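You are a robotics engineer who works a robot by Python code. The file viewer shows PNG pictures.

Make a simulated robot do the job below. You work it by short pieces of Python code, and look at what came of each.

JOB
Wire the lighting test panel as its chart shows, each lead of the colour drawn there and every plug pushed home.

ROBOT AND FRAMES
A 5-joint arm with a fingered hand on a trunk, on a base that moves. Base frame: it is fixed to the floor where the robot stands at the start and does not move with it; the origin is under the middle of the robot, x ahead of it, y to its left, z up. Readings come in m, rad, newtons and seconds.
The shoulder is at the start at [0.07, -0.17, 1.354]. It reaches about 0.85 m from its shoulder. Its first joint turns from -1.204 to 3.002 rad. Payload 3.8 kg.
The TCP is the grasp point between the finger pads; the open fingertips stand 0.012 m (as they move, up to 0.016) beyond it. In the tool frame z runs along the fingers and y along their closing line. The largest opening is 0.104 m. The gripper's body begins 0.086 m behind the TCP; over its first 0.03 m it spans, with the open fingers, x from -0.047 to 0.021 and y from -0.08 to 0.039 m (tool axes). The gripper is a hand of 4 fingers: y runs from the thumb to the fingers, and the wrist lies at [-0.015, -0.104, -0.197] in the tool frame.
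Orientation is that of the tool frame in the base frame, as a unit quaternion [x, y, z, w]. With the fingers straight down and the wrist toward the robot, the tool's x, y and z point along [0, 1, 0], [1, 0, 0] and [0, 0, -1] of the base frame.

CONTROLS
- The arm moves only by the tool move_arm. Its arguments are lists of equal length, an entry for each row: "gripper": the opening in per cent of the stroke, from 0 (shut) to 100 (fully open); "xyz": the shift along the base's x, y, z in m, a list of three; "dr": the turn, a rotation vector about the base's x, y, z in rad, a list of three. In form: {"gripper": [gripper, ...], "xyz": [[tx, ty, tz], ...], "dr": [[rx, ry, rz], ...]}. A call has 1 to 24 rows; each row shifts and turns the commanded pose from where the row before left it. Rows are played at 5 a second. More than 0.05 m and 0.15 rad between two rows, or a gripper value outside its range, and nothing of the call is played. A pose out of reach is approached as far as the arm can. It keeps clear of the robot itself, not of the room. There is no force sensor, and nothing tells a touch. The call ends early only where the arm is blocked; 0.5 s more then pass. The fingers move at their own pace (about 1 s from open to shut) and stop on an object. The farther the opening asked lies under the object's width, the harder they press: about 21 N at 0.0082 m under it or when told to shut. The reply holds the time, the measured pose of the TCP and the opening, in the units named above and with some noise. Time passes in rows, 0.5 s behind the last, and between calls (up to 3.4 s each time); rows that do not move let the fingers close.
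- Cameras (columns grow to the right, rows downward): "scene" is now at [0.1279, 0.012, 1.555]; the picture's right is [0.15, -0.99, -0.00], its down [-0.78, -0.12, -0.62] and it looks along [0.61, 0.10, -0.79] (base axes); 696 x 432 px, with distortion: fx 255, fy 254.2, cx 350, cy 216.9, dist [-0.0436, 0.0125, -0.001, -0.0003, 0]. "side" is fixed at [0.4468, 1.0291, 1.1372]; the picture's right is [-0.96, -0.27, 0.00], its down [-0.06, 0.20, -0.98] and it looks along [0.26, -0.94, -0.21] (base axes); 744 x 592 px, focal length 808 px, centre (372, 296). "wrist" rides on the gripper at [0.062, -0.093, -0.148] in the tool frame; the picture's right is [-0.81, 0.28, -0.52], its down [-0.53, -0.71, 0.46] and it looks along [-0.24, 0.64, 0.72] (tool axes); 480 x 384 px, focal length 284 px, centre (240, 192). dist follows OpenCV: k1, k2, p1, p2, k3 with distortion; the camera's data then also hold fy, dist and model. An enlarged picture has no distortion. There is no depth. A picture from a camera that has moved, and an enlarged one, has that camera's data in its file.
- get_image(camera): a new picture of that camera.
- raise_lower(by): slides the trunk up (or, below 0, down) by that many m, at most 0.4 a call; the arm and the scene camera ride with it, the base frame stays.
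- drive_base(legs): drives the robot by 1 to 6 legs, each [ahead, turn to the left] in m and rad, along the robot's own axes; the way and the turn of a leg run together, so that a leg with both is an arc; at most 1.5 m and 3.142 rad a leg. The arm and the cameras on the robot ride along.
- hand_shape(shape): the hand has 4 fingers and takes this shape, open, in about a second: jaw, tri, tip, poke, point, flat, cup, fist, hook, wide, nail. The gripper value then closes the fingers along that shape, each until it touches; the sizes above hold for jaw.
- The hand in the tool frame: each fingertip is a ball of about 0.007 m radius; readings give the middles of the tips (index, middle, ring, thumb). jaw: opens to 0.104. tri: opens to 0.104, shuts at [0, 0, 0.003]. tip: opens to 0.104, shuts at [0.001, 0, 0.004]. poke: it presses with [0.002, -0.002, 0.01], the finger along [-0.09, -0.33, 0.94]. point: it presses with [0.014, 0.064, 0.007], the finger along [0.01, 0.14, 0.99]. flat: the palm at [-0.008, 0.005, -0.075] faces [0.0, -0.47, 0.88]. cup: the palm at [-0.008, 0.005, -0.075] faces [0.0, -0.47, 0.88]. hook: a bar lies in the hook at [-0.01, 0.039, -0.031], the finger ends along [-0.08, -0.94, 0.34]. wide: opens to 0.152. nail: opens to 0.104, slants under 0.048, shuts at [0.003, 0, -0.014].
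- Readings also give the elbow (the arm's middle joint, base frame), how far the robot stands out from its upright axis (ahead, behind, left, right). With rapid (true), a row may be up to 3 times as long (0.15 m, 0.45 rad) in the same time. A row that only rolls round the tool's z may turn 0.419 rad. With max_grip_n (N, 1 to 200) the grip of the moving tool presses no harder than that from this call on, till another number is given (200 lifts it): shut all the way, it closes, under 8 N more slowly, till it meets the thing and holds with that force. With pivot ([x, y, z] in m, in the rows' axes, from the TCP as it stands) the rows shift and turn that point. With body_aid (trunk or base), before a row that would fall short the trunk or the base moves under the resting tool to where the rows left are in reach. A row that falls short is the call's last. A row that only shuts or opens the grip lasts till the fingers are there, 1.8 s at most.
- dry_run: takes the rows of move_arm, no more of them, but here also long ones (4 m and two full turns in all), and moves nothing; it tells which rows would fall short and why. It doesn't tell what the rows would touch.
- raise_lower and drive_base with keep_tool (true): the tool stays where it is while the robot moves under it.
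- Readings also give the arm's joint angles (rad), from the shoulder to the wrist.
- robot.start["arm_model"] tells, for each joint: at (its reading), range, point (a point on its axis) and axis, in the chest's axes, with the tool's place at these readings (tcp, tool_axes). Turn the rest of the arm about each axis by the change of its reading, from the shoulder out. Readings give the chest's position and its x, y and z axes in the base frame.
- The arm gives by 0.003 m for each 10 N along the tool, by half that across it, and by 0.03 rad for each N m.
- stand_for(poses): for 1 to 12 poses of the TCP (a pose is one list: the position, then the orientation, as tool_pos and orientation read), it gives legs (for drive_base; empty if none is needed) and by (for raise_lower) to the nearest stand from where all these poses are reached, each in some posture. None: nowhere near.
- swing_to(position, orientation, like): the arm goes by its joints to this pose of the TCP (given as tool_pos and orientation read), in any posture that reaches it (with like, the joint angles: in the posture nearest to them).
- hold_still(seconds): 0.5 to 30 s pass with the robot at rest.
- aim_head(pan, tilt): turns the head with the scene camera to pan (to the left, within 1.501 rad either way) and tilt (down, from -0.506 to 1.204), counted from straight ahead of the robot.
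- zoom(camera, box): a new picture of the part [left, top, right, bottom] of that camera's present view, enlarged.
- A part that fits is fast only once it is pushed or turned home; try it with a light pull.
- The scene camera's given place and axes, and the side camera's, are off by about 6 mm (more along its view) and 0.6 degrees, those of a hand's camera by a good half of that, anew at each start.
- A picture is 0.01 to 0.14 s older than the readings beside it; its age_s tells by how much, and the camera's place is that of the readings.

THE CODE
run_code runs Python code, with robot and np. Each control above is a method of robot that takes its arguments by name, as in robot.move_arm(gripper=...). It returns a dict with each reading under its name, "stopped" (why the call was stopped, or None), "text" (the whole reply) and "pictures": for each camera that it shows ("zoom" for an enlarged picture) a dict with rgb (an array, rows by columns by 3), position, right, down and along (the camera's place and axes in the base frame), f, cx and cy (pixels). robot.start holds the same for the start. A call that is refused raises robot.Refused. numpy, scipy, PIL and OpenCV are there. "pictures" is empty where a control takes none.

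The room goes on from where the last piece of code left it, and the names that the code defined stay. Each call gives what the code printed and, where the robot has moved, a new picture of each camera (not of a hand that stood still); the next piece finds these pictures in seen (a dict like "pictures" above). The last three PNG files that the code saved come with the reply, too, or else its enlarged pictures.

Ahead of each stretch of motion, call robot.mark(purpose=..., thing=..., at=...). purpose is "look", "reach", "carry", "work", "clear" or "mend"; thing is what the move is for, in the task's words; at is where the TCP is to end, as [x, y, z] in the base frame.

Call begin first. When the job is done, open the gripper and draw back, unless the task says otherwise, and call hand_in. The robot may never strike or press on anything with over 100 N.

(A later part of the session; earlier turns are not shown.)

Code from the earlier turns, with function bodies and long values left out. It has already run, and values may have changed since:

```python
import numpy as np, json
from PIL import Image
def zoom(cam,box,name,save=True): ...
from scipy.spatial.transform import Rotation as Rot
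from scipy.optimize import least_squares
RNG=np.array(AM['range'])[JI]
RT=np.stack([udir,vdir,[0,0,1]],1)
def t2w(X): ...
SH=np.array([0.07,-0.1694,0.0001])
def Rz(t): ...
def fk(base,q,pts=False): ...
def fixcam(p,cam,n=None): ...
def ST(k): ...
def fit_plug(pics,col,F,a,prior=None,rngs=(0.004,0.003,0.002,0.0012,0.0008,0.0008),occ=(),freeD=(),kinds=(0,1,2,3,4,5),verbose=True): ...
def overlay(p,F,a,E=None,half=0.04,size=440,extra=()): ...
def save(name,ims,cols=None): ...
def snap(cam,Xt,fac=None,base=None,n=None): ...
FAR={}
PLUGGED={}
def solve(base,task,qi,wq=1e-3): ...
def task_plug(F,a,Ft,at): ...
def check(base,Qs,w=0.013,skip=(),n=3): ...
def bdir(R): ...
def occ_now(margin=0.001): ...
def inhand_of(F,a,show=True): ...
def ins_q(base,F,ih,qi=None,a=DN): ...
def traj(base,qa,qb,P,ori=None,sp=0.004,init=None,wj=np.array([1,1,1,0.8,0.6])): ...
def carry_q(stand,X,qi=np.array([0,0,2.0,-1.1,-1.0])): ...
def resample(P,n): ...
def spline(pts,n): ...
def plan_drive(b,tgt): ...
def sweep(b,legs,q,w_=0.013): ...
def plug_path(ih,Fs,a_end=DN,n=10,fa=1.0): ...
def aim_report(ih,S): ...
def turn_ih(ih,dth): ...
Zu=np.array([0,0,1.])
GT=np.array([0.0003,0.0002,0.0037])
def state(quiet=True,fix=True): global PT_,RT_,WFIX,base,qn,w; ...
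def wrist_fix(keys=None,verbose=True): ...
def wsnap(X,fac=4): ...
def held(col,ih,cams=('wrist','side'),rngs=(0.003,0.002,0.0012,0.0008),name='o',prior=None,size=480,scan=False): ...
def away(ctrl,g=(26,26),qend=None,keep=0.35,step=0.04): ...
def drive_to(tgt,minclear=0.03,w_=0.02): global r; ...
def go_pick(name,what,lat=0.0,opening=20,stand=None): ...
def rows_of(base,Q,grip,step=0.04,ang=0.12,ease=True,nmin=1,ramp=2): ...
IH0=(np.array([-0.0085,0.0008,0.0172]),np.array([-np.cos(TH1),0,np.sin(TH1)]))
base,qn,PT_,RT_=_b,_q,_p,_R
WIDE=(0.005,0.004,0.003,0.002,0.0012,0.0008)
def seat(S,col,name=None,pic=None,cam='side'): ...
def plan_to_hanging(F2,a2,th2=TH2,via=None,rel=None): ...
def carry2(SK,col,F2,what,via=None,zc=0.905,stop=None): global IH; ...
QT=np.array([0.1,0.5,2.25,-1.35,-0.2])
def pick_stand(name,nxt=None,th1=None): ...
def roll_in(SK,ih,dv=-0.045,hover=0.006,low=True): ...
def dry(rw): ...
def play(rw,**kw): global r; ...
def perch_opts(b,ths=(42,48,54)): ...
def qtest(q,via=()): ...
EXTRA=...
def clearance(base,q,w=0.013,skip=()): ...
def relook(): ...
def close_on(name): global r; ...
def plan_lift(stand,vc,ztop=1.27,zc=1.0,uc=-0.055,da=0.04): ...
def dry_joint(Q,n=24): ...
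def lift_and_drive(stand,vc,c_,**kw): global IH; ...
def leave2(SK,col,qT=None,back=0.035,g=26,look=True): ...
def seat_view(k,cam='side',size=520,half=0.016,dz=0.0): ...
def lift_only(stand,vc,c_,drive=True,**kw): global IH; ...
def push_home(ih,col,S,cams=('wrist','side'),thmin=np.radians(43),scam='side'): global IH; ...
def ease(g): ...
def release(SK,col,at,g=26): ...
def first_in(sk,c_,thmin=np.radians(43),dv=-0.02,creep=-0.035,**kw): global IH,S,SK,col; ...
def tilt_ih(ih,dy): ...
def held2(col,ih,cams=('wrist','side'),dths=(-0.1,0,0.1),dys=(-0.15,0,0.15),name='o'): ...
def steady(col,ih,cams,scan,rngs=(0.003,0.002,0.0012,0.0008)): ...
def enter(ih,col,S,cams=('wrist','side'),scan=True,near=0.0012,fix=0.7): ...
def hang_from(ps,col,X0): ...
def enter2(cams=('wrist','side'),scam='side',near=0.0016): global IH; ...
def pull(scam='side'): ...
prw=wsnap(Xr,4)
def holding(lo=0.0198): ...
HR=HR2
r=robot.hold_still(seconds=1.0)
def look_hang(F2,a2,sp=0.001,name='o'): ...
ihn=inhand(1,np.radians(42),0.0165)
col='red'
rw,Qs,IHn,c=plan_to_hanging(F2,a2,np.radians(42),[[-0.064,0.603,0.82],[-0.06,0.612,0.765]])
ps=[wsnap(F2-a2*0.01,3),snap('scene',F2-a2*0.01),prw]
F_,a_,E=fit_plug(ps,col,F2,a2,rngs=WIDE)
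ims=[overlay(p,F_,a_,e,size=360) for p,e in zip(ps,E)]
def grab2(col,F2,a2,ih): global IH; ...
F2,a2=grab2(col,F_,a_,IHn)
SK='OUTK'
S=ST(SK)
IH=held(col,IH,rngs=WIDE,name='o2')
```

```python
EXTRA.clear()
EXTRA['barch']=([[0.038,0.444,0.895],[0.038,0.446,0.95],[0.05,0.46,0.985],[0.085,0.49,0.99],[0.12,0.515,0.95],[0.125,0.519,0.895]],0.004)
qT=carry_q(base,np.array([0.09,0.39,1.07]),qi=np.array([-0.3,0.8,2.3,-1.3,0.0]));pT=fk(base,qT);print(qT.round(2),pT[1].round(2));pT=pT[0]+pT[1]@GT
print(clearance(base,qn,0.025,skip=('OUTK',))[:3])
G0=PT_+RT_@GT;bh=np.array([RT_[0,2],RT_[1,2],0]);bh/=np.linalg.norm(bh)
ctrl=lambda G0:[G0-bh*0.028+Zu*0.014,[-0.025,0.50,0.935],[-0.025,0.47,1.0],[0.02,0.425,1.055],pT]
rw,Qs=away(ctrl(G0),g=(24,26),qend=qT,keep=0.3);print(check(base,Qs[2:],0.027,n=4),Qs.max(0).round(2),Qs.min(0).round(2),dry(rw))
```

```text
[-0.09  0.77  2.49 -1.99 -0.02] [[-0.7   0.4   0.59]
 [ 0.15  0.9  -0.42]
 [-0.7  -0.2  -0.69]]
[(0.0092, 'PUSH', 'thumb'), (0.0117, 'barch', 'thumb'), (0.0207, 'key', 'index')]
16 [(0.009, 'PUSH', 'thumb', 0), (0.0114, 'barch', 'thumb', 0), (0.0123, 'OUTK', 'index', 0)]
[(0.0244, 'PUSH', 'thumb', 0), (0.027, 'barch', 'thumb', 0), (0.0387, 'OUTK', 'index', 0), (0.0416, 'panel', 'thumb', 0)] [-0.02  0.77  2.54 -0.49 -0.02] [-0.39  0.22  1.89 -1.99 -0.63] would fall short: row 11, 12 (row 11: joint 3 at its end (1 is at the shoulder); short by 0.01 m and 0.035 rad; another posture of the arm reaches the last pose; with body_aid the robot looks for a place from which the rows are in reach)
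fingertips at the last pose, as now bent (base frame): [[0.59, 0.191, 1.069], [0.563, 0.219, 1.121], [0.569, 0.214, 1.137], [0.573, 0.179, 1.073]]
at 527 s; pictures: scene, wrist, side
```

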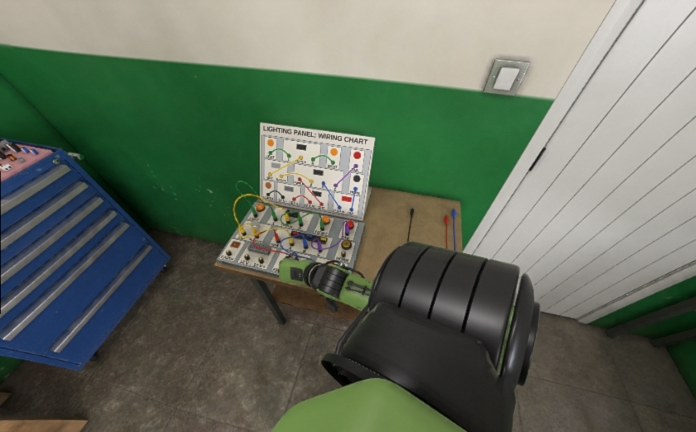

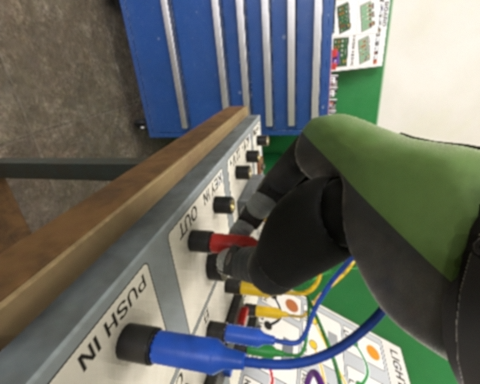

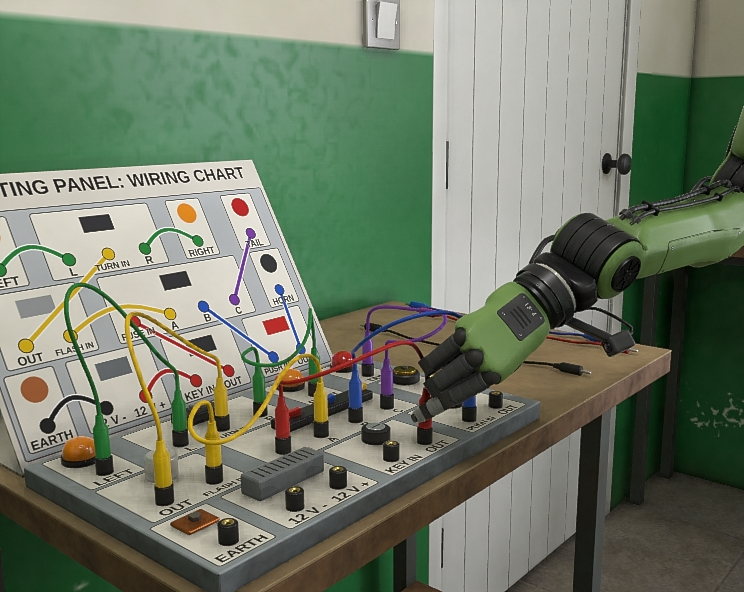

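```python
qT=QT.copy();pT=fk(base,qT);pT=pT[0]+pT[1]@GT;print(pT)
ctrl=lambda G0:[G0-bh*0.028+Zu*0.014,[-0.022,0.515,0.935],[-0.015,0.53,1.0],[0.025,0.555,1.055],pT]
rw,Qs=away(ctrl(G0),g=(24,26),qend=qT,keep=0.3);print(check(base,Qs[2:],0.027,n=4),Qs.max(0).round(2),Qs.min(0).round(2));assert dry(rw) is None
release('OUTK','red',pT,g=24);G0=PT_+RT_@GT;rw,Qs=away(ctrl(G0),g=(24,26),qend=qT,keep=0.3);play(rw);state(False)
save('o1',[seat(ST('OUTK'),'red')]);pS=fixcam(zoom('side',[170,270,520,548],'o2'),'side')
pW_=fixcam(robot.zoom(camera='wrist',box=[0,150,293,384])['pictures']['zoom'],'wrist');Image.fromarray(pW_['rgb']).save('o3.png')
```

```text
[0.0836 0.5762 1.0828]
12 [(0.009, 'PUSH', 'thumb', 0), (0.0114, 'barch', 'thumb', 0), (0.0123, 'OUTK', 'index', 0)]
[(0.0246, 'PUSH', 'thumb', 0), (0.0273, 'barch', 'thumb', 0), (0.04, 'OUTK', 'thumb', 0), (0.0414, 'panel', 'thumb', 0)] [ 0.1   0.51  2.37 -0.49 -0.2 ] [-0.43  0.33  1.89 -1.35 -0.61]
12 [(0.0023, 'OUTK', 'index', 0), (0.0084, 'PUSH', 'thumb', 0), (0.0114, 'barch', 'thumb', 0)]
t 531.8 base [-0.3987  0.1916  1.2435  1.3541] q [ 0.106  0.496  2.251 -1.36  -0.206] pinch [0.0825 0.576  1.0841] w 0.0264 tips [0.0001, 0.021, 0.004] [0.0012, -0.0216, 0.0028]
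  seat gap mm 0.45 tilt [1.  0.3] n 43 rim 5
at 532 s; pictures: scene, wrist, side, o1.png, o2.png, o3.png
```

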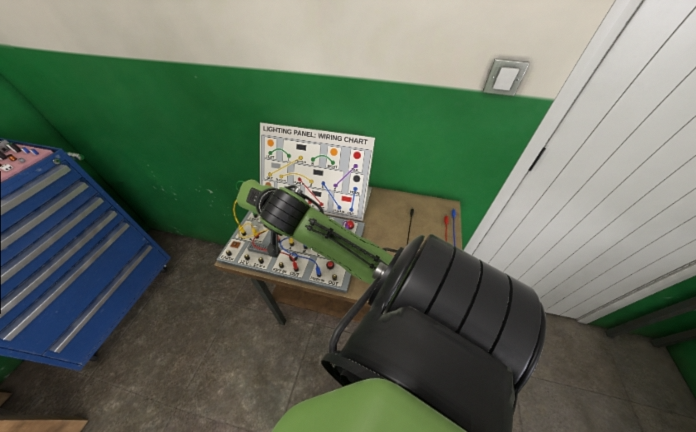

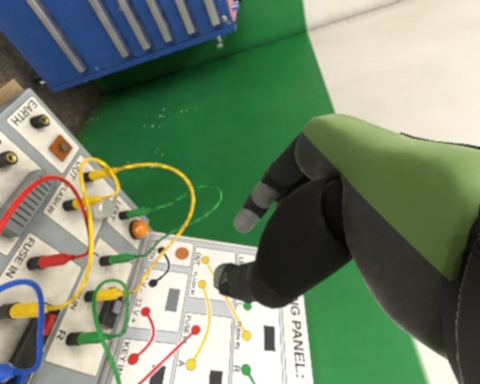

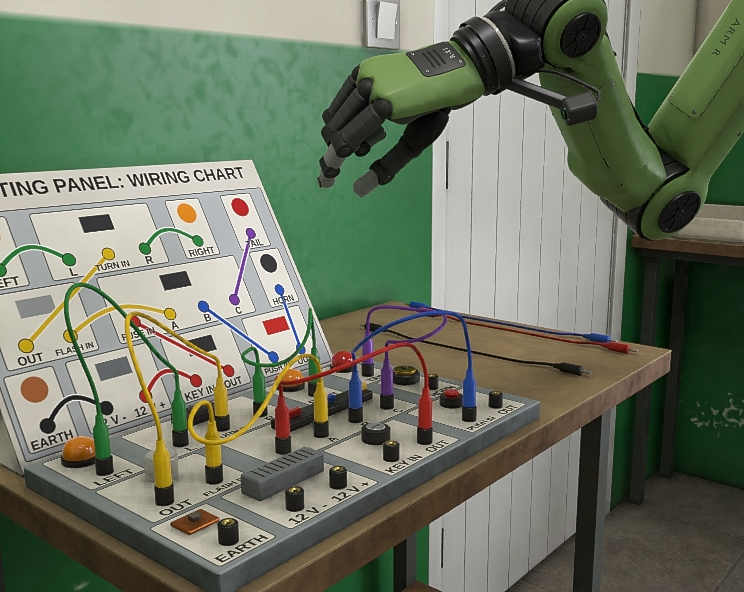

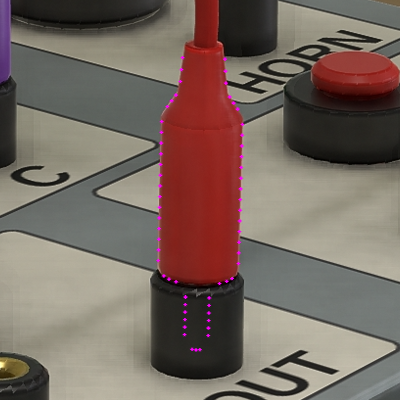

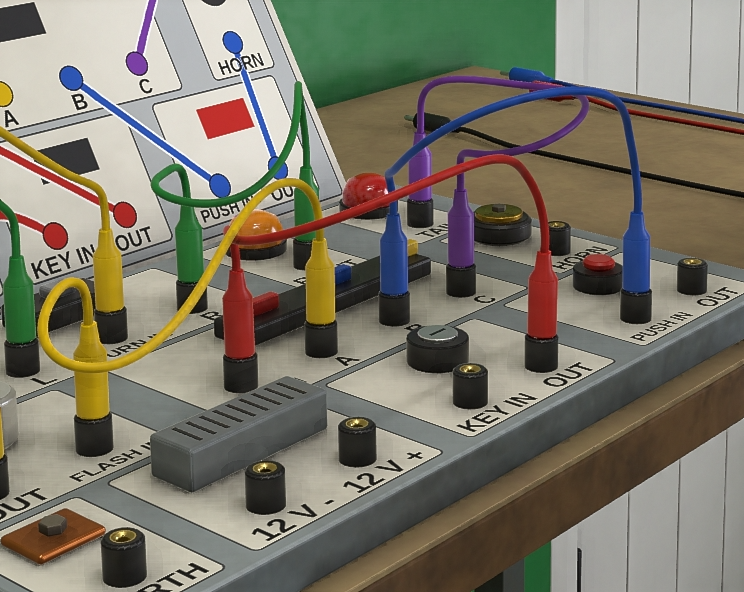

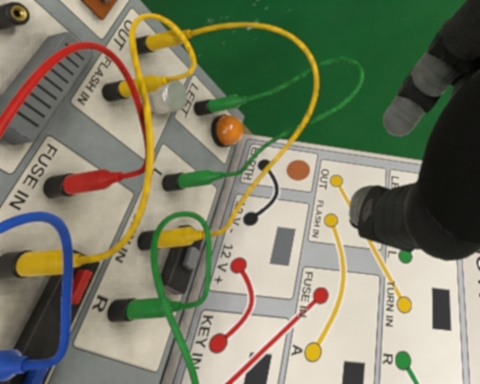

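```python
def scan_stands(k1,k2,hang,frm,bmax,psis=(30,40,50,58,66),cus=(-0.38,-0.44,-0.50,-0.56),n=14):
    out=[];S1=ST(k1)
    for psi in psis:
        for cu in cus:
            for dv in np.arange(0.0,0.42,0.06):
                st=np.array([cu,S1[1]-dv,np.radians(psi),base[3]]);q1=ins_q(st,S1,IH0)
                if q1 is None or q1[1]<0.1 or q1[2]>2.3: continue
                b=bdir(fk(st,q1)[1])
                if b>bmax: continue
                qh=ins_q(st,np.array(hang),ihn);q2=ins_q(st,ST(k2),ihn)
                if qh is None or q2 is None or qh[1]<-0.05 or qh[2]<0.6 or q2[1]<0.0 or q2[2]>2.3: continue
                qc=carry_q(st,np.array([-0.055,S1[1]-0.01,1.0]))
                if qc[1]<-0.09 or qc[2]>2.43: continue
                out.append((round(np.linalg.norm(st[:2]-frm[:2])+0.3*abs(st[2]-frm[2]),2),st.round(3)[:2],psi,round(b),q1.round(2),qh.round(2),round(bdir(fk(st,qh)[1])),q2.round(1),round(bdir(fk(st,q2)[1])),qc.round(2)))
    out.sort(key=lambda x:x[0])
    for o in out[:n]: print(*o)
    return out
stB=pick_stand('blk',np.array([-0.46,0.55,0.8,1.354]));print(stB)
o1=scan_stands('EARTH','12-',[-0.025,0.77,0.61],stB[0],85)
```

```text
(array([-0.4   ,  0.1144,  1.2566,  1.3541]), array([-0.3188,  0.94  ,  0.7831,  0.314 ,  0.0626]))
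at 532 s; pictures: none, as the robot has not moved
```

```python
def show_stand(st,k1,k2,hang,dh=0):
    S1=ST(k1);f=lambda q,s=st:'no' if q is None else f"b{bdir(fk(s,q)[1]):.0f} {q.round(2)}"
    s2=st+[0,0,0,dh];print(st[:2].round(2),round(np.degrees(st[2])),'| 1st',f(ins_q(st,S1,IH0)),'| hang',f(ins_q(s2,np.array(hang),ihn),s2),'| 2nd',f(ins_q(st,ST(k2),ihn)),'| carry',carry_q(st,np.array([-0.055,S1[1]-0.01,1.0])).round(2))
for cu,cv,psi in ((-0.385,0.42,66),(-0.40,0.40,72),(-0.44,0.42,66),(-0.44,0.48,58),(-0.50,0.46,58),(-0.44,0.56,50),(-0.50,0.54,50),(-0.44,0.64,40),(-0.50,0.64,40),(-0.56,0.62,40),(-0.5,0.72,32),(-0.44,0.76,32)):
    show_stand(np.array([cu,cv,np.radians(psi),base[3]]),'EARTH','12-',[-0.025,0.77,0.61])
```

```text
[-0.38  0.42] 66 | 1st b105 [-0.26  0.33  1.85 -0.68  1.38] | hang b21 [ 0.2  -0.01  0.37  0.44 -1.09] | 2nd b18 [-0.42  0.3   2.   -0.59 -0.75] | carry [-0.23 -0.09  2.42 -1.24 -1.02]
[-0.4  0.4] 72 | 1st b108 [-0.29  0.48  1.81 -0.64  1.56] | hang b24 [ 0.27  0.06  0.22  0.52 -1.  ] | 2nd b23 [-0.46  0.49  1.97 -0.52 -0.55] | carry [-0.24  0.11  2.4  -1.18 -0.97]
[-0.44  0.42] 66 | 1st b101 [-0.2   0.42  1.76 -0.67  1.5 ] | hang no | 2nd b14 [-0.35  0.43  1.92 -0.58 -0.6 ] | carry [-0.19  0.1   2.35 -1.17 -0.98]
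[-0.44  0.48] 58 | 1st b97 [-0.24  0.34  1.83 -0.68  1.4 ] | hang b12 [ 0.2   0.    0.37  0.44 -1.07] | 2nd b8 [-0.38  0.34  1.97 -0.59 -0.7 ] | carry [-0.25 -0.03  2.42 -1.22 -1.01]
[-0.5   0.46] 58 | 1st b92 [-0.09  0.37  1.67 -0.69  1.45] | hang no | 2nd b3 [-0.22  0.39  1.82 -0.63 -0.63] | carry [-0.13  0.11  2.28 -1.15 -0.99]
[-0.44  0.56] 50 | 1st b91 [-0.33  0.33  1.91 -0.66  1.37] | hang b5 [ 0.02 -0.02  0.63  0.35 -1.09] | 2nd b2 [-0.46  0.34  2.02 -0.56 -0.71] | carry [-0.13 -0.04  2.49 -1.68 -0.9 ]
[-0.5   0.54] 50 | 1st b87 [-0.17  0.35  1.76 -0.69  1.41] | hang no | 2nd b-3 [-0.28  0.36  1.89 -0.62 -0.66] | carry [-0.22  0.06  2.38 -1.18 -0.99]
[-0.44  0.64] 40 | 1st b83 [-0.38  0.28  1.95 -0.65  1.31] | hang b-4 [-0.07 -0.04  0.73  0.34 -1.12] | 2nd b-7 [-0.48  0.3   2.04 -0.56 -0.76] | carry [-0.04 -0.06  2.49 -1.96 -0.85]
[-0.5   0.64] 40 | 1st b79 [-0.24  0.34  1.83 -0.68  1.39] | hang b-6 [ 0.1   0.01  0.53  0.38 -1.06] | 2nd b-11 [-0.34  0.37  1.93 -0.6  -0.66] | carry [-0.31  0.05  2.47 -1.21 -0.98]
[-0.56  0.62] 40 | 1st b75 [-0.06  0.33  1.66 -0.7   1.39] | hang no | 2nd b-15 [-0.15  0.35  1.76 -0.64 -0.66] | carry [-0.16  0.12  2.31 -1.15 -0.98]
[-0.5   0.72] 32 | 1st b71 [-0.28  0.35  1.86 -0.67  1.4 ] | hang b-14 [ 0.03  0.02  0.62  0.36 -1.05] | 2nd b-19 [-0.35  0.38  1.93 -0.59 -0.65] | carry [-0.16  0.08  2.49 -1.62 -0.88]
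[-0.44  0.76] 32 | 1st b76 [-0.51  0.46  1.98 -0.55  1.49] | hang b-14 [-0.19  0.03  0.84  0.35 -1.04] | 2nd b-11 [-0.61  0.55  2.03 -0.41 -0.55] | carry [-0.1   0.14  2.49 -1.99 -0.42]
at 532 s; pictures: none, as the robot has not moved
```

```python
EXTRA['ploop']=([[0.125,0.469,0.92],[0.09,0.42,0.93],[0.10,0.37,0.94],[0.17,0.36,0.95],[0.212,0.399,0.93]],0.006)
go_pick('blk','black lead for EARTH to 12 V -',stand=stB)
pC=fixcam(zoom('scene',[200,195,360,294],'o2'),'scene');pS=fixcam(zoom('side',[170,270,520,548],'o3'),'side')
```

```text
legs [[-0.012, 0.364], [-0.054, 0.0], [-0.012, -0.351]] max base u -0.398 hand u -0.089 0.074 clear (0.0788, 'barch', 'thumb')
  landed [-0.4004  0.1144  1.2617  1.3543] wanted [-0.4     0.1144  1.2566  1.3541] None
  theta 47.8 yaw -0.001 tilt -0.0
  19 [(0.0132, 'blk', 'index', 18), (0.0209, 'table', 'index', 18), (0.0722, 'ploop', 'index', 8)]
hand is off its reading by [-0.1  0.8  0.6] mm [ 0.1 -0.1  0.1] mrad; rms mm 0.17 [39]
t 540.7 base [-0.3998  0.1144  1.2617  1.3544] q [-0.33   0.949  0.785  0.311  0.077] pinch [0.3823 0.1839 0.8307] w 0.0192 tips [-0.0003, 0.0173, 0.0045] [0.0007, -0.0178, 0.0028]
hand is off its reading by [0.  0.1 0.1] mm [ 0. -0.  0.] mrad; rms mm 0.17 [28]
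  pinch - aim mm [ 1.6 -0.8  2.2]
at 541 s; pictures: scene, wrist, side, o.png, o2.png, o3.png
```

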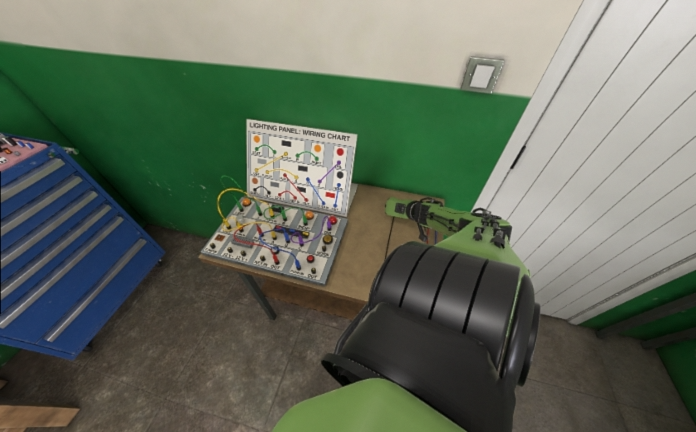

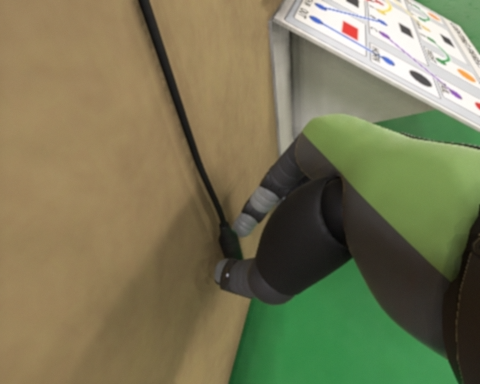

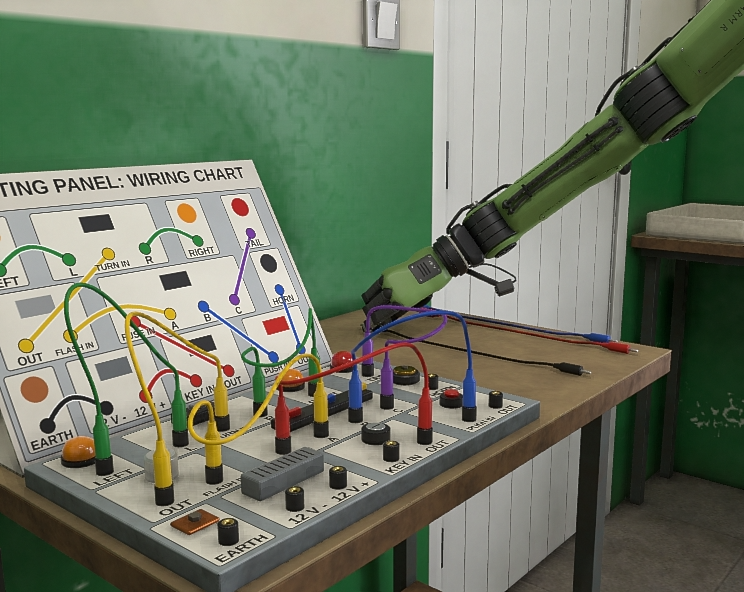

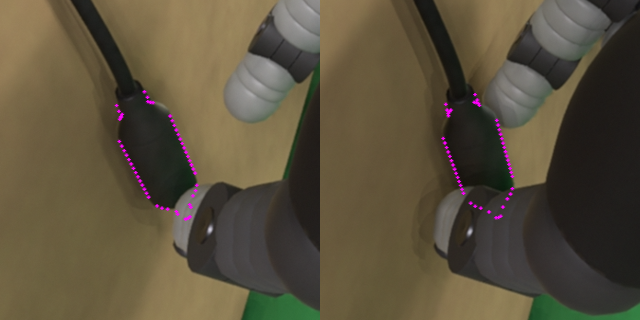

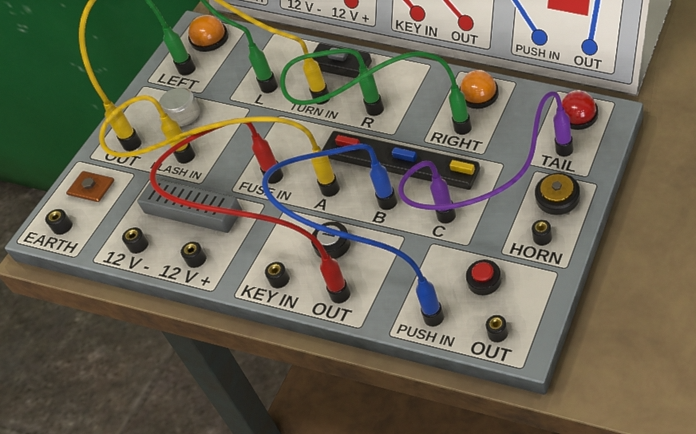

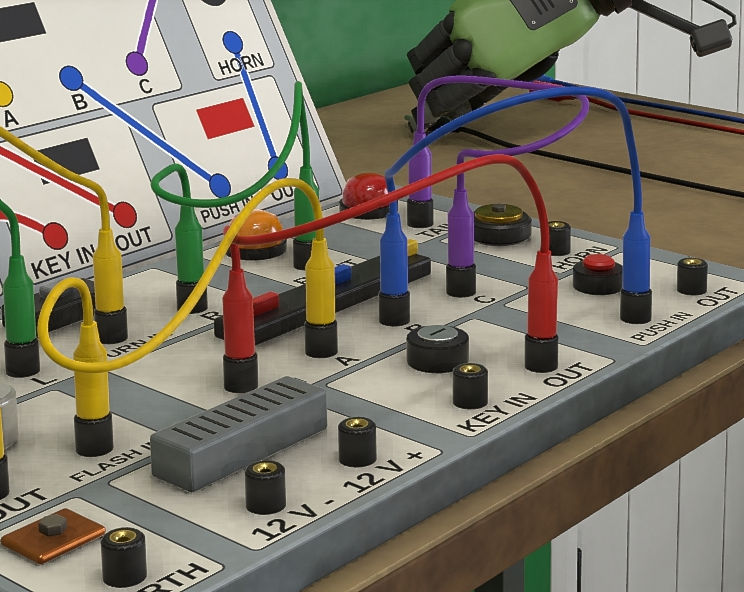

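```python
def fit_curve(views,P0,n=26):
    """3-D cord through traced polylines: views=[(picture,[(u,v)...])...], P0 = rough 3-D polyline"""
    X0=resample(np.array(P0,float),n);T=[resample(np.c_[np.array(t,float),np.zeros(len(t))],300)[:,:2] for p,t in views]
    def res(x):
        X=np.vstack([X0[0],x.reshape(-1,3),X0[-1]]);o=[];Xd=np.array([np.interp(np.linspace(0,n-1,6*n),np.arange(n),X[:,j]) for j in range(3)]).T
        for (p,_),t in zip(views,T):
            D=Xd-np.array(p['position']);z=D@np.array(p['along']);uv=np.c_[p['cx']+p['f']*(D@np.array(p['right']))/z,p['cy']+p['f']*(D@np.array(p['down']))/z];s=p['f']/z.mean()
            dd=np.linalg.norm(uv[:,None]-t[None],axis=2);o+=[dd.min(1)[::3]/s/0.001,dd.min(0)[::6]/s/0.001]
        L=np.linalg.norm(np.diff(X,axis=0),axis=1);o+=[(L-0.285/(n-1))/0.001,np.diff(X,2,axis=0).ravel()/0.003];return np.concatenate(o)
    so=least_squares(res,X0[1:-1].ravel(),max_nfev=60);X=np.vstack([X0[0],so.x.reshape(-1,3),X0[-1]]);print('rms',np.sqrt(np.mean(so.fun**2)).round(2),'len',np.linalg.norm(np.diff(X,axis=0),axis=1).sum().round(3));return X
top=lambda k:ST(k)+Zu*0.038
RA=fit_curve([(pC,[(325,258),(312,238),(285,222),(240,213),(195,207),(163,195),(153,178),(163,156),(190,136),(225,124),(247,121),(255,136)]),(pS,[(543,250),(543,215),(530,178),(505,160),(470,166),(420,185),(360,210),(300,230),(255,240),(233,236),(232,226),(236,245),(237,268)])],[top('OUTK'),[0.038,0.525,0.93],[0.04,0.58,0.945],[0.05,0.64,0.94],[0.08,0.67,0.93],[0.115,0.64,0.915],top('FUSE')])
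print(RA[::2].round(3).tolist())
BA=fit_curve([(pC,[(422,278),(412,258),(385,246),(340,234),(295,215),(270,190),(272,168),(300,153),(340,146),(366,150),(374,166)]),(pS,[(637,210),(637,165),(628,115),(605,93),(560,89),(500,99),(445,125),(405,155),(391,178),(392,200)])],[top('PUSH'),[0.038,0.446,0.94],[0.04,0.48,0.97],[0.06,0.54,0.97],[0.10,0.555,0.94],top('B')])
print(BA[::2].round(3).tolist())
PA=fit_curve([(pC,[(438,178),(430,166),(412,168),(402,185),(412,202),(440,207),(485,197),(520,175),(535,145),(540,110),(550,95),(559,103),(560,112)]),(pS,[(461,188),(461,165),(466,154),(500,153),(545,142),(578,122),(585,103),(565,87),(520,80),(460,78),(432,84),(421,105),(420,130)])],[top('C'),[0.12,0.475,0.915],[0.08,0.46,0.93],[0.07,0.41,0.945],[0.12,0.38,0.95],[0.19,0.39,0.94],top('TAIL')])
print(PA[::2].round(3).tolist())
YA=fit_curve([(pC,[(165,117),(152,101),(130,100),(108,117),(103,140),(120,152),(155,146),(200,130),(250,120),(290,123),(312,140),(318,158)]),(pS,[(89,322),(86,296),(72,284),(52,298),(44,330),(60,360),(100,367),(145,350),(185,305),(220,255),(255,203),(290,184),(312,195),(319,237)])],[top('FLASH'),[0.125,0.715,0.91],[0.10,0.745,0.905],[0.085,0.71,0.9],[0.11,0.64,0.92],[0.125,0.59,0.925],top('A')])
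print(YA[::2].round(3).tolist())
EXTRA.clear();EXTRA.update(rarch=(RA,0.002),barch=(BA,0.002),ploop=(PA,0.002),yloop=(YA,0.002))
```

```text
rms 0.65 len 0.283
[[0.038, 0.519, 0.892], [0.037, 0.522, 0.915], [0.034, 0.538, 0.934], [0.028, 0.559, 0.945], [0.022, 0.582, 0.949], [0.023, 0.605, 0.95], [0.031, 0.626, 0.945], [0.047, 0.643, 0.936], [0.067, 0.651, 0.928], [0.085, 0.655, 0.919], [0.098, 0.644, 0.919], [0.113, 0.632, 0.917], [0.125, 0.62, 0.904]]
rms 0.81 len 0.286
[[0.038, 0.444, 0.892], [0.038, 0.447, 0.916], [0.033, 0.459, 0.936], [0.025, 0.479, 0.952], [0.022, 0.504, 0.964], [0.031, 0.529, 0.968], [0.046, 0.545, 0.964], [0.06, 0.554, 0.955], [0.075, 0.554, 0.945], [0.087, 0.559, 0.932], [0.099, 0.542, 0.932], [0.112, 0.528, 0.923], [0.123, 0.522, 0.904]]
rms 0.72 len 0.282
[[0.125, 0.469, 0.892], [0.117, 0.476, 0.912], [0.095, 0.479, 0.919], [0.078, 0.46, 0.924], [0.077, 0.436, 0.931], [0.088, 0.417, 0.932], [0.105, 0.402, 0.931], [0.126, 0.395, 0.932], [0.15, 0.395, 0.931], [0.171, 0.401, 0.93], [0.19, 0.4, 0.927], [0.2, 0.401, 0.921], [0.21, 0.401, 0.903]]
rms 0.7 len 0.271
[[0.125, 0.699, 0.892], [0.122, 0.707, 0.911], [0.116, 0.725, 0.907], [0.103, 0.734, 0.899], [0.088, 0.728, 0.894], [0.083, 0.707, 0.894], [0.085, 0.686, 0.904], [0.09, 0.665, 0.914], [0.1, 0.645, 0.92], [0.111, 0.626, 0.921], [0.118, 0.605, 0.924], [0.123, 0.584, 0.922], [0.125, 0.571, 0.905]]
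at 541 s; pictures: none, as the robot has not moved
```

```python
def show2(st,k1,k2,hang,car):
    f=lambda q,sk:'no' if q is None else f"b{bdir(fk(st,q)[1]):.0f} {q.round(2)} {[(round(d*1e3),k) for d,k,_ in clearance(st,q,skip=sk)[:3]]}"
    print(st[:2].round(2),round(np.degrees(st[2])),'carry',carry_q(st,np.array(car)).round(2));print('     1st',f(ins_q(st,ST(k1),IH0),(k1,)));print('     hang',f(ins_q(st,np.array(hang),ihn),()))
    PLUGGED[k1]='x';print('     2nd',f(ins_q(st,ST(k2),ihn),(k2,)));del PLUGGED[k1]
for cu,cv,psi in ((-0.42,0.50,58),(-0.45,0.57,50),(-0.47,0.63,42),(-0.48,0.69,35),(-0.49,0.74,29)):
    show2(np.array([cu,cv,np.radians(psi),base[3]]),'EARTH','12-',[-0.02,0.772,0.63],[-0.04,0.765,0.965])
print('12+')
for cu,cv,psi in ((-0.47,0.51,42),(-0.48,0.57,35),(-0.49,0.62,29),(-0.50,0.68,20)):
    PLUGGED['12-']='black';show2(np.array([cu,cv,np.radians(psi),base[3]]),'12+','KEY',[-0.02,0.655,0.63],[-0.04,0.648,0.965]);del PLUGGED['12-']
```

```text
[-0.42  0.5 ] 58 carry [-0.25 -0.04  2.34 -1.2  -0.98]
     1st b98 [-0.32  0.36  1.89 -0.66  1.41] [(-2, 'yloop'), (3, 'rarch'), (14, 'battery')]
     hang b13 [-0.02  0.    0.8   0.23 -1.07] [(62, 'table'), (69, 'leg'), (86, 'panel')]
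     2nd b10 [-0.47  0.36  2.02 -0.55 -0.69] [(15, 'battery'), (21, '12+'), (23, 'panel')]
[-0.45  0.57] 50 carry [-0.29 -0.01  2.37 -1.2  -0.97]
     1st b90 [-0.34  0.37  1.9  -0.65  1.42] [(4, 'yloop'), (8, 'rarch'), (14, 'battery')]
     hang b4 [-0.06  0.01  0.84  0.22 -1.07] [(68, 'table'), (71, 'leg'), (97, 'panel')]
     2nd b2 [-0.47  0.39  2.01 -0.54 -0.66] [(17, 'battery'), (23, 'panel'), (23, '12+')]
[-0.47  0.63] 42 carry [-0.3  -0.02  2.38 -1.21 -0.97]
     1st b82 [-0.32  0.34  1.89 -0.66  1.39] [(9, 'yloop'), (12, 'rarch'), (14, 'battery')]
     hang b-3 [-0.06  0.    0.85  0.22 -1.07] [(66, 'table'), (72, 'leg'), (99, 'panel')]
     2nd b-7 [-0.43  0.37  1.99 -0.57 -0.68] [(16, 'battery'), (20, 'EARTH'), (23, 'panel')]
[-0.48  0.69] 35 carry [-0.32 -0.    2.4  -1.21 -0.96]
     1st b76 [-0.32  0.33  1.89 -0.66  1.37] [(14, 'yloop'), (15, 'battery'), (17, 'rarch')]
     hang b-10 [-0.08  0.    0.86  0.22 -1.07] [(63, 'table'), (70, 'leg'), (97, 'panel')]
     2nd b-15 [-0.4   0.36  1.98 -0.58 -0.68] [(15, 'battery'), (18, 'EARTH'), (23, 'panel')]
[-0.49  0.74] 29 carry [-0.31  0.02  2.39 -1.2  -0.96]
     1st b69 [-0.29  0.32  1.88 -0.67  1.36] [(17, 'yloop'), (18, '12-'), (18, 'battery')]
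     hang b-17 [-0.07  0.01  0.86  0.22 -1.07] [(61, 'table'), (69, 'leg'), (96, 'panel')]
     2nd b-21 [-0.36  0.35  1.95 -0.6  -0.68] [(14, 'battery'), (15, 'EARTH'), (23, 'panel')]
12+
[-0.47  0.51] 42 carry [-0.29 -0.02  2.38 -1.21 -0.97]
     1st b82 [-0.31  0.33  1.89 -0.67  1.38] [(-12, 'rarch'), (9, 'battery'), (16, 'barch')]
     hang b-3 [-0.06 -0.    0.84  0.22 -1.08] [(66, 'table'), (87, 'leg'), (99, 'panel')]
     2nd b-7 [-0.43  0.37  1.99 -0.57 -0.68] [(2, 'rarch'), (12, 'OUTK'), (18, 'key')]
[-0.48  0.57] 35 carry [-0.31 -0.01  2.39 -1.21 -0.97]
     1st b76 [-0.31  0.32  1.89 -0.67  1.36] [(-15, 'rarch'), (9, 'battery'), (16, 'OUTK')]
     hang b-10 [-0.08 -0.    0.86  0.22 -1.08] [(64, 'table'), (83, 'leg'), (97, 'panel')]
     2nd b-15 [-0.4   0.36  1.98 -0.58 -0.68] [(-1, 'rarch'), (16, 'OUTK'), (20, 'key')]
[-0.49  0.62] 29 carry [-0.31  0.01  2.39 -1.2  -0.96]
     1st b70 [-0.29  0.31  1.88 -0.68  1.35] [(-10, 'rarch'), (10, 'battery'), (17, 'OUTK')]
     hang b-17 [-0.07  0.    0.85  0.22 -1.07] [(61, 'table'), (80, 'leg'), (95, 'panel')]
     2nd b-21 [-0.36  0.35  1.95 -0.6  -0.68] [(-4, 'rarch'), (17, '12+'), (19, 'OUTK')]
[-0.5   0.68] 20 carry [-0.27 -0.02  2.35 -1.2  -0.97]
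     1st b61 [-0.22  0.25  1.84 -0.7   1.28] [(-11, 'rarch'), (10, 'battery'), (18, 'KEY')]
     hang b-25 [-0.02 -0.01  0.8   0.23 -1.09] [(58, 'table'), (76, 'leg'), (92, 'panel')]
     2nd b-31 [-0.26  0.28  1.89 -0.64 -0.76] [(-9, 'rarch'), (12, '12+'), (23, 'OUTK')]
at 541 s; pictures: none, as the robot has not moved
```

```python
def lead_clear(base,Q,ih=None):
    ih=ih or IH0;best=(9,)
    for i,q in enumerate(Q):
        p,R=fk(base,q);a=R@ih[1];G=p+R@GT;H=G-np.array([a[0],a[1],0])*0.045;tip=H[2]-0.345+0.0*a[2]
        if G[2]<1.19 and G[0]>0.2: continue
        for k,(pts,rad) in list(EXTRA.items())+[('panel',(np.array([[u,v,0.86] for u in (0.0,0.04,0.08,0.125) for v in np.arange(0.35,0.8,0.02)]),0))]:
            pts=np.array(pts);d=np.hypot(np.linalg.norm(pts[:,:2]-H[:2],axis=1),np.maximum(0,tip-pts[:,2])).min()
            if d<best[0]: best=(round(d,3),k,i,H.round(3))
    return best
STAND=np.array([-0.46,0.60,np.radians(46),base[3]])
for zt,da in ((1.28,0.03),(1.33,0.03),(1.36,0.0),(1.36,0.06)):
    try: A,B,Q=plan_lift(STAND,0.765,uc=-0.04,zc=0.965,ztop=zt,da=da)
    except AssertionError: continue
    print(zt,da,lead_clear(base,Q))
    if zt>1.35 and da==0:
        for q in Q[32::6]: p,R=fk(base,q);print('    ',(p+R@GT).round(3),(R@IH0[1]).round(2),q.round(2))
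o=sweep(base,plan_drive(base,STAND),Q[-1]);print([x[1].round(2).tolist() for x in o])
```

```text
lift rows 15 26 qc [-0.3  -0.01  2.38 -1.21 -0.97] [(0.0317, 'blk', 'index', 0), (0.0424, 'table', 'index', 0), (0.0978, 'chart', 'mid', 3)] q range [-0.73 -0.12  0.79 -1.89 -1.32] [0.19 1.55 2.4  0.31 0.74]
1.28 0.03 (np.float64(0.004), 'barch', 69, array([0.039, 0.535, 1.282]))
lift rows 16 28 qc [-0.3  -0.01  2.38 -1.21 -0.97] [(0.0308, 'blk', 'index', 0), (0.0415, 'table', 'index', 0), (0.0975, 'chart', 'mid', 3)] q range [-0.72 -0.12  0.79 -1.9  -1.33] [0.27 1.57 2.4  0.31 0.72]
1.33 0.03 (np.float64(0.021), 'barch', 69, array([0.033, 0.544, 1.331]))
lift rows 17 29 qc [-0.3  -0.01  2.38 -1.21 -0.97] [(0.0296, 'blk', 'index', 0), (0.0402, 'table', 'index', 0), (0.0973, 'chart', 'mid', 3)] q range [-0.71 -0.11  0.79 -1.91 -1.48] [0.32 1.58 2.4  0.31 0.71]
1.36 0.0 (np.float64(0.05), 'barch', 70, array([0.022, 0.55 , 1.358]))
     [0.341 0.21  1.258] [ 0.47 -0.43  0.77] [-0.29  1.56  1.87 -1.91  0.02]
     [0.321 0.254 1.329] [ 0.52 -0.4   0.75] [-0.07  1.58  2.   -1.9  -0.16]
     [0.285 0.312 1.355] [ 0.64 -0.29  0.71] [ 0.11  1.5   2.18 -1.8  -0.29]
     [0.248 0.384 1.359] [ 0.71 -0.09  0.7 ] [ 0.23  1.35  2.28 -1.59 -0.44]
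     [0.199 0.452 1.363] [0.66 0.12 0.74] [ 0.29  1.17  2.34 -1.36 -0.64]
     [0.137 0.51  1.369] [0.51 0.26 0.82] [ 0.32  0.95  2.37 -1.11 -0.89]
     [0.062 0.552 1.365] [0.37 0.26 0.89] [ 0.29  0.67  2.38 -0.81 -1.14]
     [-0.     0.567  1.328] [0.41 0.19 0.89] [ 0.18  0.34  2.37 -0.58 -1.34]
     [-0.035  0.564  1.255] [0.57 0.21 0.8 ] [ 0.02  0.06  2.37 -0.49 -1.45]
     [-0.056  0.548  1.176] [0.69 0.29 0.66] [-0.14 -0.08  2.37 -0.5  -1.48]
     [-0.072  0.521  1.098] [0.78 0.4  0.48] [-0.27 -0.11  2.38 -0.61 -1.4 ]
     [-0.088  0.485  1.025] [0.87 0.46 0.18] [-0.34 -0.08  2.4  -0.86 -1.21]
lift rows 17 30 qc [-0.3  -0.01  2.38 -1.21 -0.97] [(0.0297, 'blk', 'index', 0), (0.0404, 'table', 'index', 0), (0.0972, 'chart', 'mid', 3)] q range [-0.71 -0.12  0.79 -1.91 -1.15] [0.31 1.58 2.41 0.31 0.71]
1.36 0.06 (np.float64(0.05), 'barch', 68, array([0.033, 0.546, 1.362]))
legs [[0.075, 0.544], [0.351, 0.0], [0.075, -1.003]] max base u -0.393 hand u -0.393 -0.042 clear (0.124, 'EARTH', 'index')
[[-0.13, 0.49, 0.97], [-0.16, 0.52, 0.97], [-0.19, 0.55, 0.97], [-0.23, 0.58, 0.97], [-0.27, 0.61, 0.97], [-0.31, 0.63, 0.97], [-0.33, 0.69, 0.97], [-0.34, 0.74, 0.97], [-0.35, 0.8, 0.97], [-0.37, 0.86, 0.97], [-0.38, 0.91, 0.97], [-0.39, 0.97, 0.97], [-0.32, 0.96, 0.97], [-0.26, 0.94, 0.97], [-0.19, 0.91, 0.97], [-0.13, 0.87, 0.97], [-0.08, 0.82, 0.97], [-0.04, 0.77, 0.97]]
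at 541 s; pictures: none, as the robot has not moved
```

```python
IH=close_on('blk');holding();IH=held('black',(IH[0]*[1,0,1],IH[1]),name='o1');del FAR['blk']
robot.mark(purpose='carry',thing='black lead, first plug to EARTH',at=t2w(ST('EARTH')+[0,0,0.02]).round(3).tolist())
lift_only(STAND,0.765,'black',drive=True,uc=-0.04,zc=0.965,ztop=1.365,da=0.0)
```

```text
hand is off its reading by [ 0.  -0.4 -0.7] mm [ 0. -0.  0.] mrad; rms mm 0.21 [10]
  closed: width 0.0037 tips [0.0005 0.0093 0.0046] [ 0.     -0.0116  0.004 ] pinch-aim [0.4 2.5 1.1]
  spring mm [-0.4 -2.7 -1.5]
  n [12, 24] in hand: F [-0.0101 -0.002   0.0183] a [-0.6633 -0.0365  0.7475] theta 48.4 depth mm 17.4 off mm [ 1.2 -0.3  1. ]
lift rows 17 29 qc [-0.3  -0.01  2.38 -1.21 -0.97] [(0.039, 'table', 'index', 0), (0.0953, 'chart', 'mid', 3), (0.1082, 'red2', 'thumb', 0)] q range [-0.71 -0.11  0.76 -1.91 -1.49] [0.33 1.58 2.4  0.33 0.7 ]
Traceback (most recent call last):
  File "code159", line 3, in <module>
    lift_only(STAND,0.765,'black',drive=True,uc=-0.04,zc=0.965,ztop=1.365,da=0.0)
    ~~~~~~~~~^^^^^^^^^^^^^^^^^^^^^^^^^^^^^^^^^^^^^^^^^^^^^^^^^^^^^^^^^^^^^^^^^^^^
  File "code125", line 10, in lift_only
    play(A[0]);holding();play(B[0]);state();holding()
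                         ~~~~^^^^^^
  File "code79", line 15, in play
    if t: raise RuntimeError('dry run: '+t)
          ^^^^^^^^^^^^^^^^^^^^^^^^^^^^^^^^^
RuntimeError: dry run: would fall short: row 22, 23, 24 (row 22: the arm would meet the robot's body; short by 0.013 m and 0.052 rad; no clear posture reaches the last pose from here; it does with the base -0.1 m ahead and 0.0 to the left; with body_aid the robot looks for a place from which the rows are in reach)
fingertips at the last pose, as now bent (base frame): [[0.447, 0.336, 0.989], [0.406, 0.322, 1.039], [0.413, 0.32, 1.056], [0.447, 0.314, 0.991]]
at 546 s; pictures: scene, wrist, side, o1.png
```

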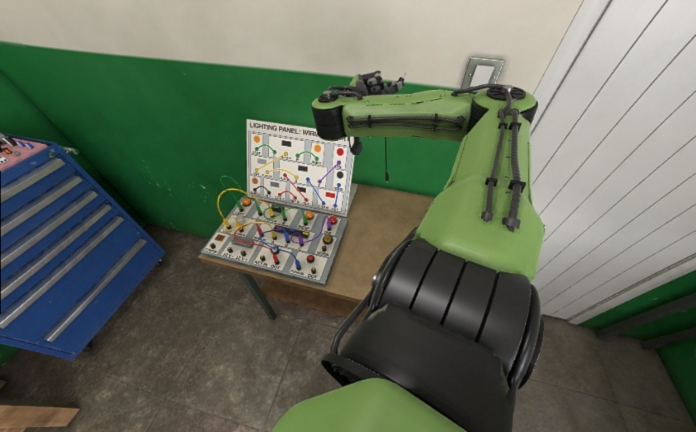

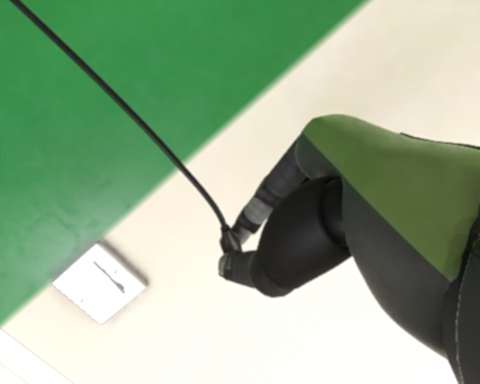

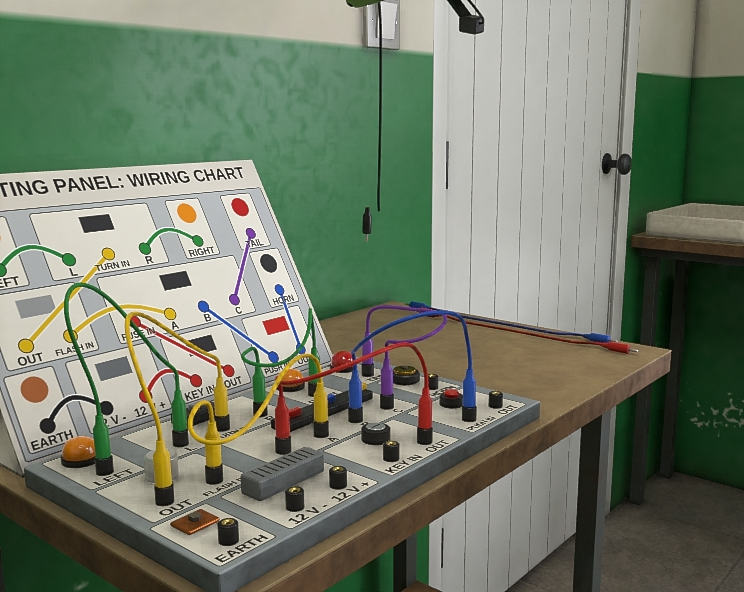

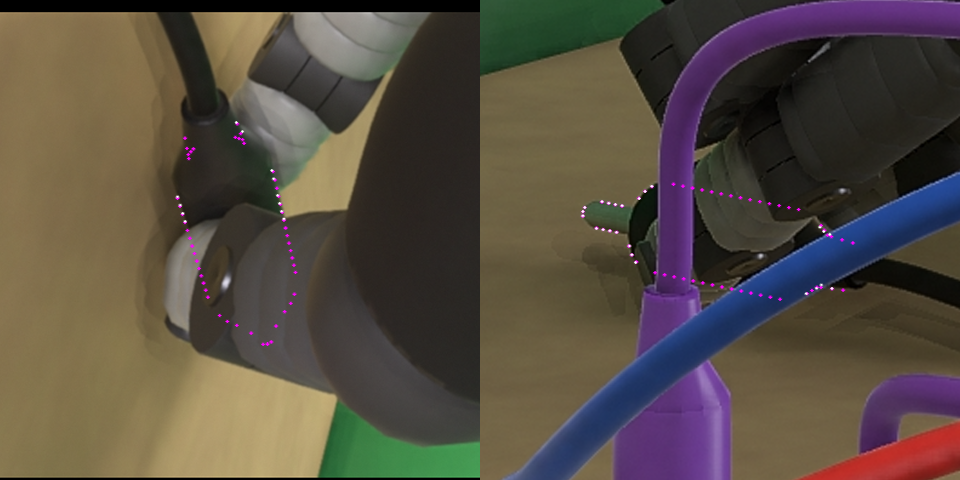

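```python
def plan_sweep(stand,vc,ztop,zc,uc,da=0.0,j2=-0.02):
    old=RNG[1,0];G0=PT_+RT_@GT;qc=carry_q(stand,np.array([uc,vc,zc]));pe=fk(base,qc);pe=pe[0]+pe[1]@GT
    Sh=np.array([base[0],base[1],0])+Rz(base[2])@SH;de=pe-Sh;a1=np.arctan2(de[1],de[0]);dt=G0-Sh;at_=np.arctan2(dt[1],dt[0]);rad=np.clip(np.hypot(*dt[:2]),0.5,0.56)
    pol=lambda rad,an,z:np.array([Sh[0]+rad*np.cos(an),Sh[1]+rad*np.sin(an),z])
    P=spline([G0,pol(rad,at_*0.6+a1*0.4,ztop),pol(0.49,at_*0.14+a1*0.86,ztop-0.008),pol(0.455,a1+da,0.4*zc+0.6*ztop),pe],18)
    RNG[1,0]=min(j2,qc[1])-0.15
    try: Q=traj(base,qn,qc,P,lambda f,R:[R[2,1]/0.35],sp=0.012)
    finally: RNG[1,0]=old
    B=rows_of(base,Q,0,step=0.0495,ang=0.145,ramp=4);print(len(B[1])-1,Q.min(0).round(2),Q.max(0).round(2),lead_clear(base,Q),check(base,B[1]));return B,Q
state()
for da in (0.0,-0.05,-0.1):
    B,Q=plan_sweep(STAND,0.765,1.365,0.965,-0.04,da);t=dry(B[0]);print(t)
    if t is None: break
assert t is None and lead_clear(base,Q)[0]>0.025
play(B[0]);state();holding();drive_to(STAND,w_=0.013);holding();IH=held('black',IH,scan=True);print(r['width'],r['fingertips'][0],r['fingertips'][3])
```

```text
26 [-0.3  -0.01  1.94 -1.91 -1.12] [ 0.83  1.58  2.39 -1.21 -0.12] (np.float64(0.061), 'barch', 35, array([0.009, 0.54 , 1.369])) [(0.1101, 'barch', 'thumb', 23), (0.1327, 'PUSH', 'thumb', 26), (0.1447, 'rarch', 'index', 22)]
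None
legs [[0.075, 0.544], [0.351, 0.0], [0.075, -1.003]] max base u -0.394 hand u -0.393 -0.043 clear (0.125, 'EARTH', 'index')
  landed [-0.4585  0.6023  0.8012  1.3535] wanted [-0.46    0.6     0.8029  1.3545] None
  n [20, 14] in hand: F [-0.004   0.0053  0.0186] a [-0.5598  0.227   0.7969] theta 54.9 depth mm 16.2 off mm [3.5 2.1 1.8]
0.0037 [0.0025, 0.0099, 0.0047] [0.0007, -0.0109, 0.0029]
at 565 s; pictures: scene, wrist, side, o.png
```

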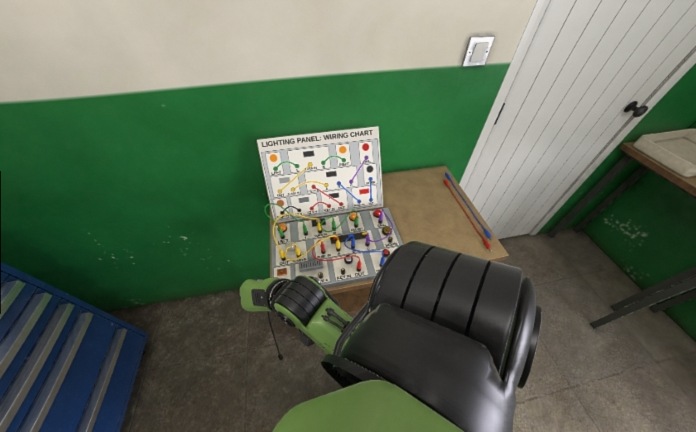

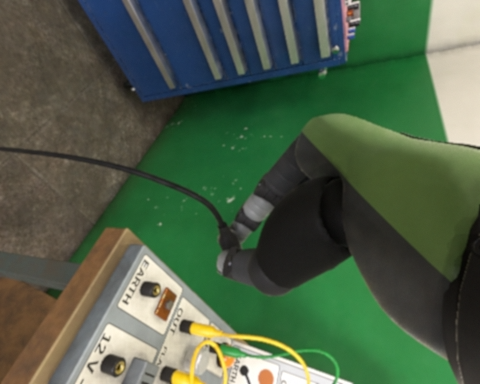

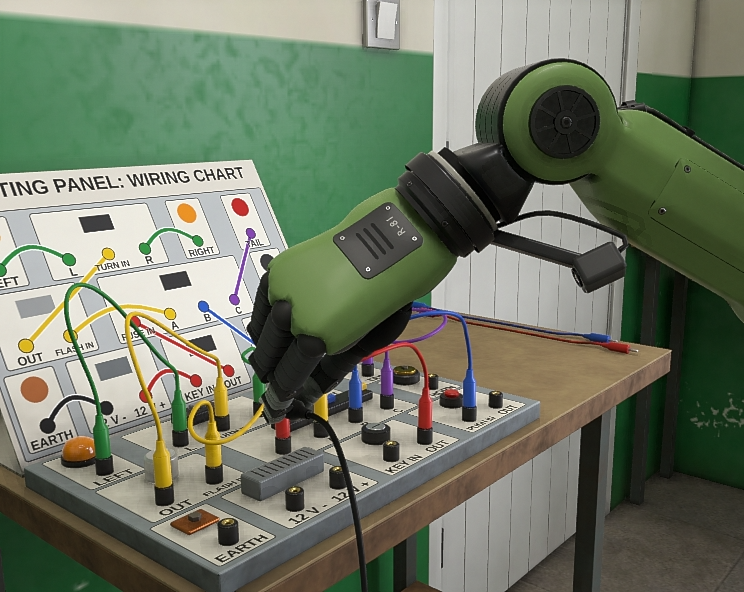

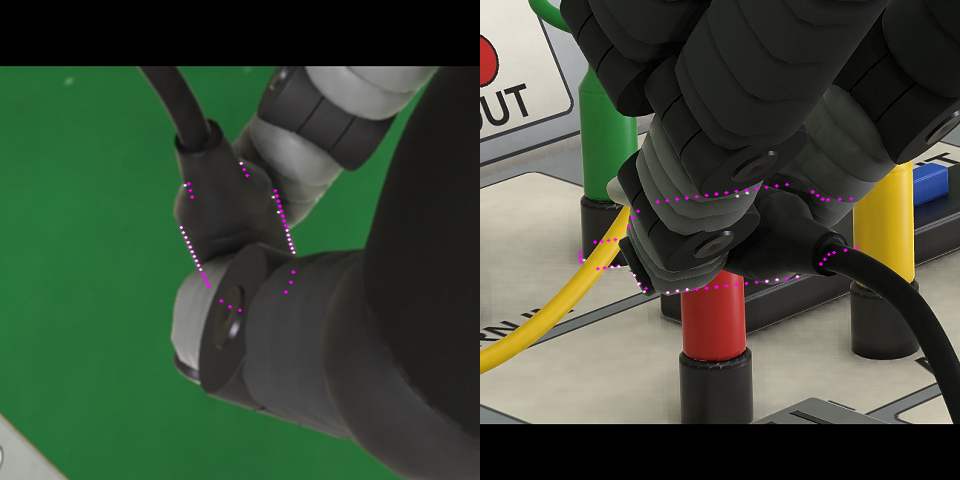

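```python
IHb=(np.array([-0.0103,-0.0005,0.018]),np.array([-np.cos(np.radians(44)),0,np.sin(np.radians(44))]))
ims=[]
for th in (40,44,48):
    i2=turn_ih(IHb,np.radians(th-44));F=PT_+RT_@i2[0];a=RT_@i2[1];p=wsnap(F-a*0.012,4);p=dict(p);p['rgb']=np.clip((p['rgb']/255.)**0.55*255,0,255).astype(np.uint8);ims.append(overlay(p,F,a,size=500,half=0.028))
save('o',ims)
```

```text
at 569 s; pictures: o.png
```

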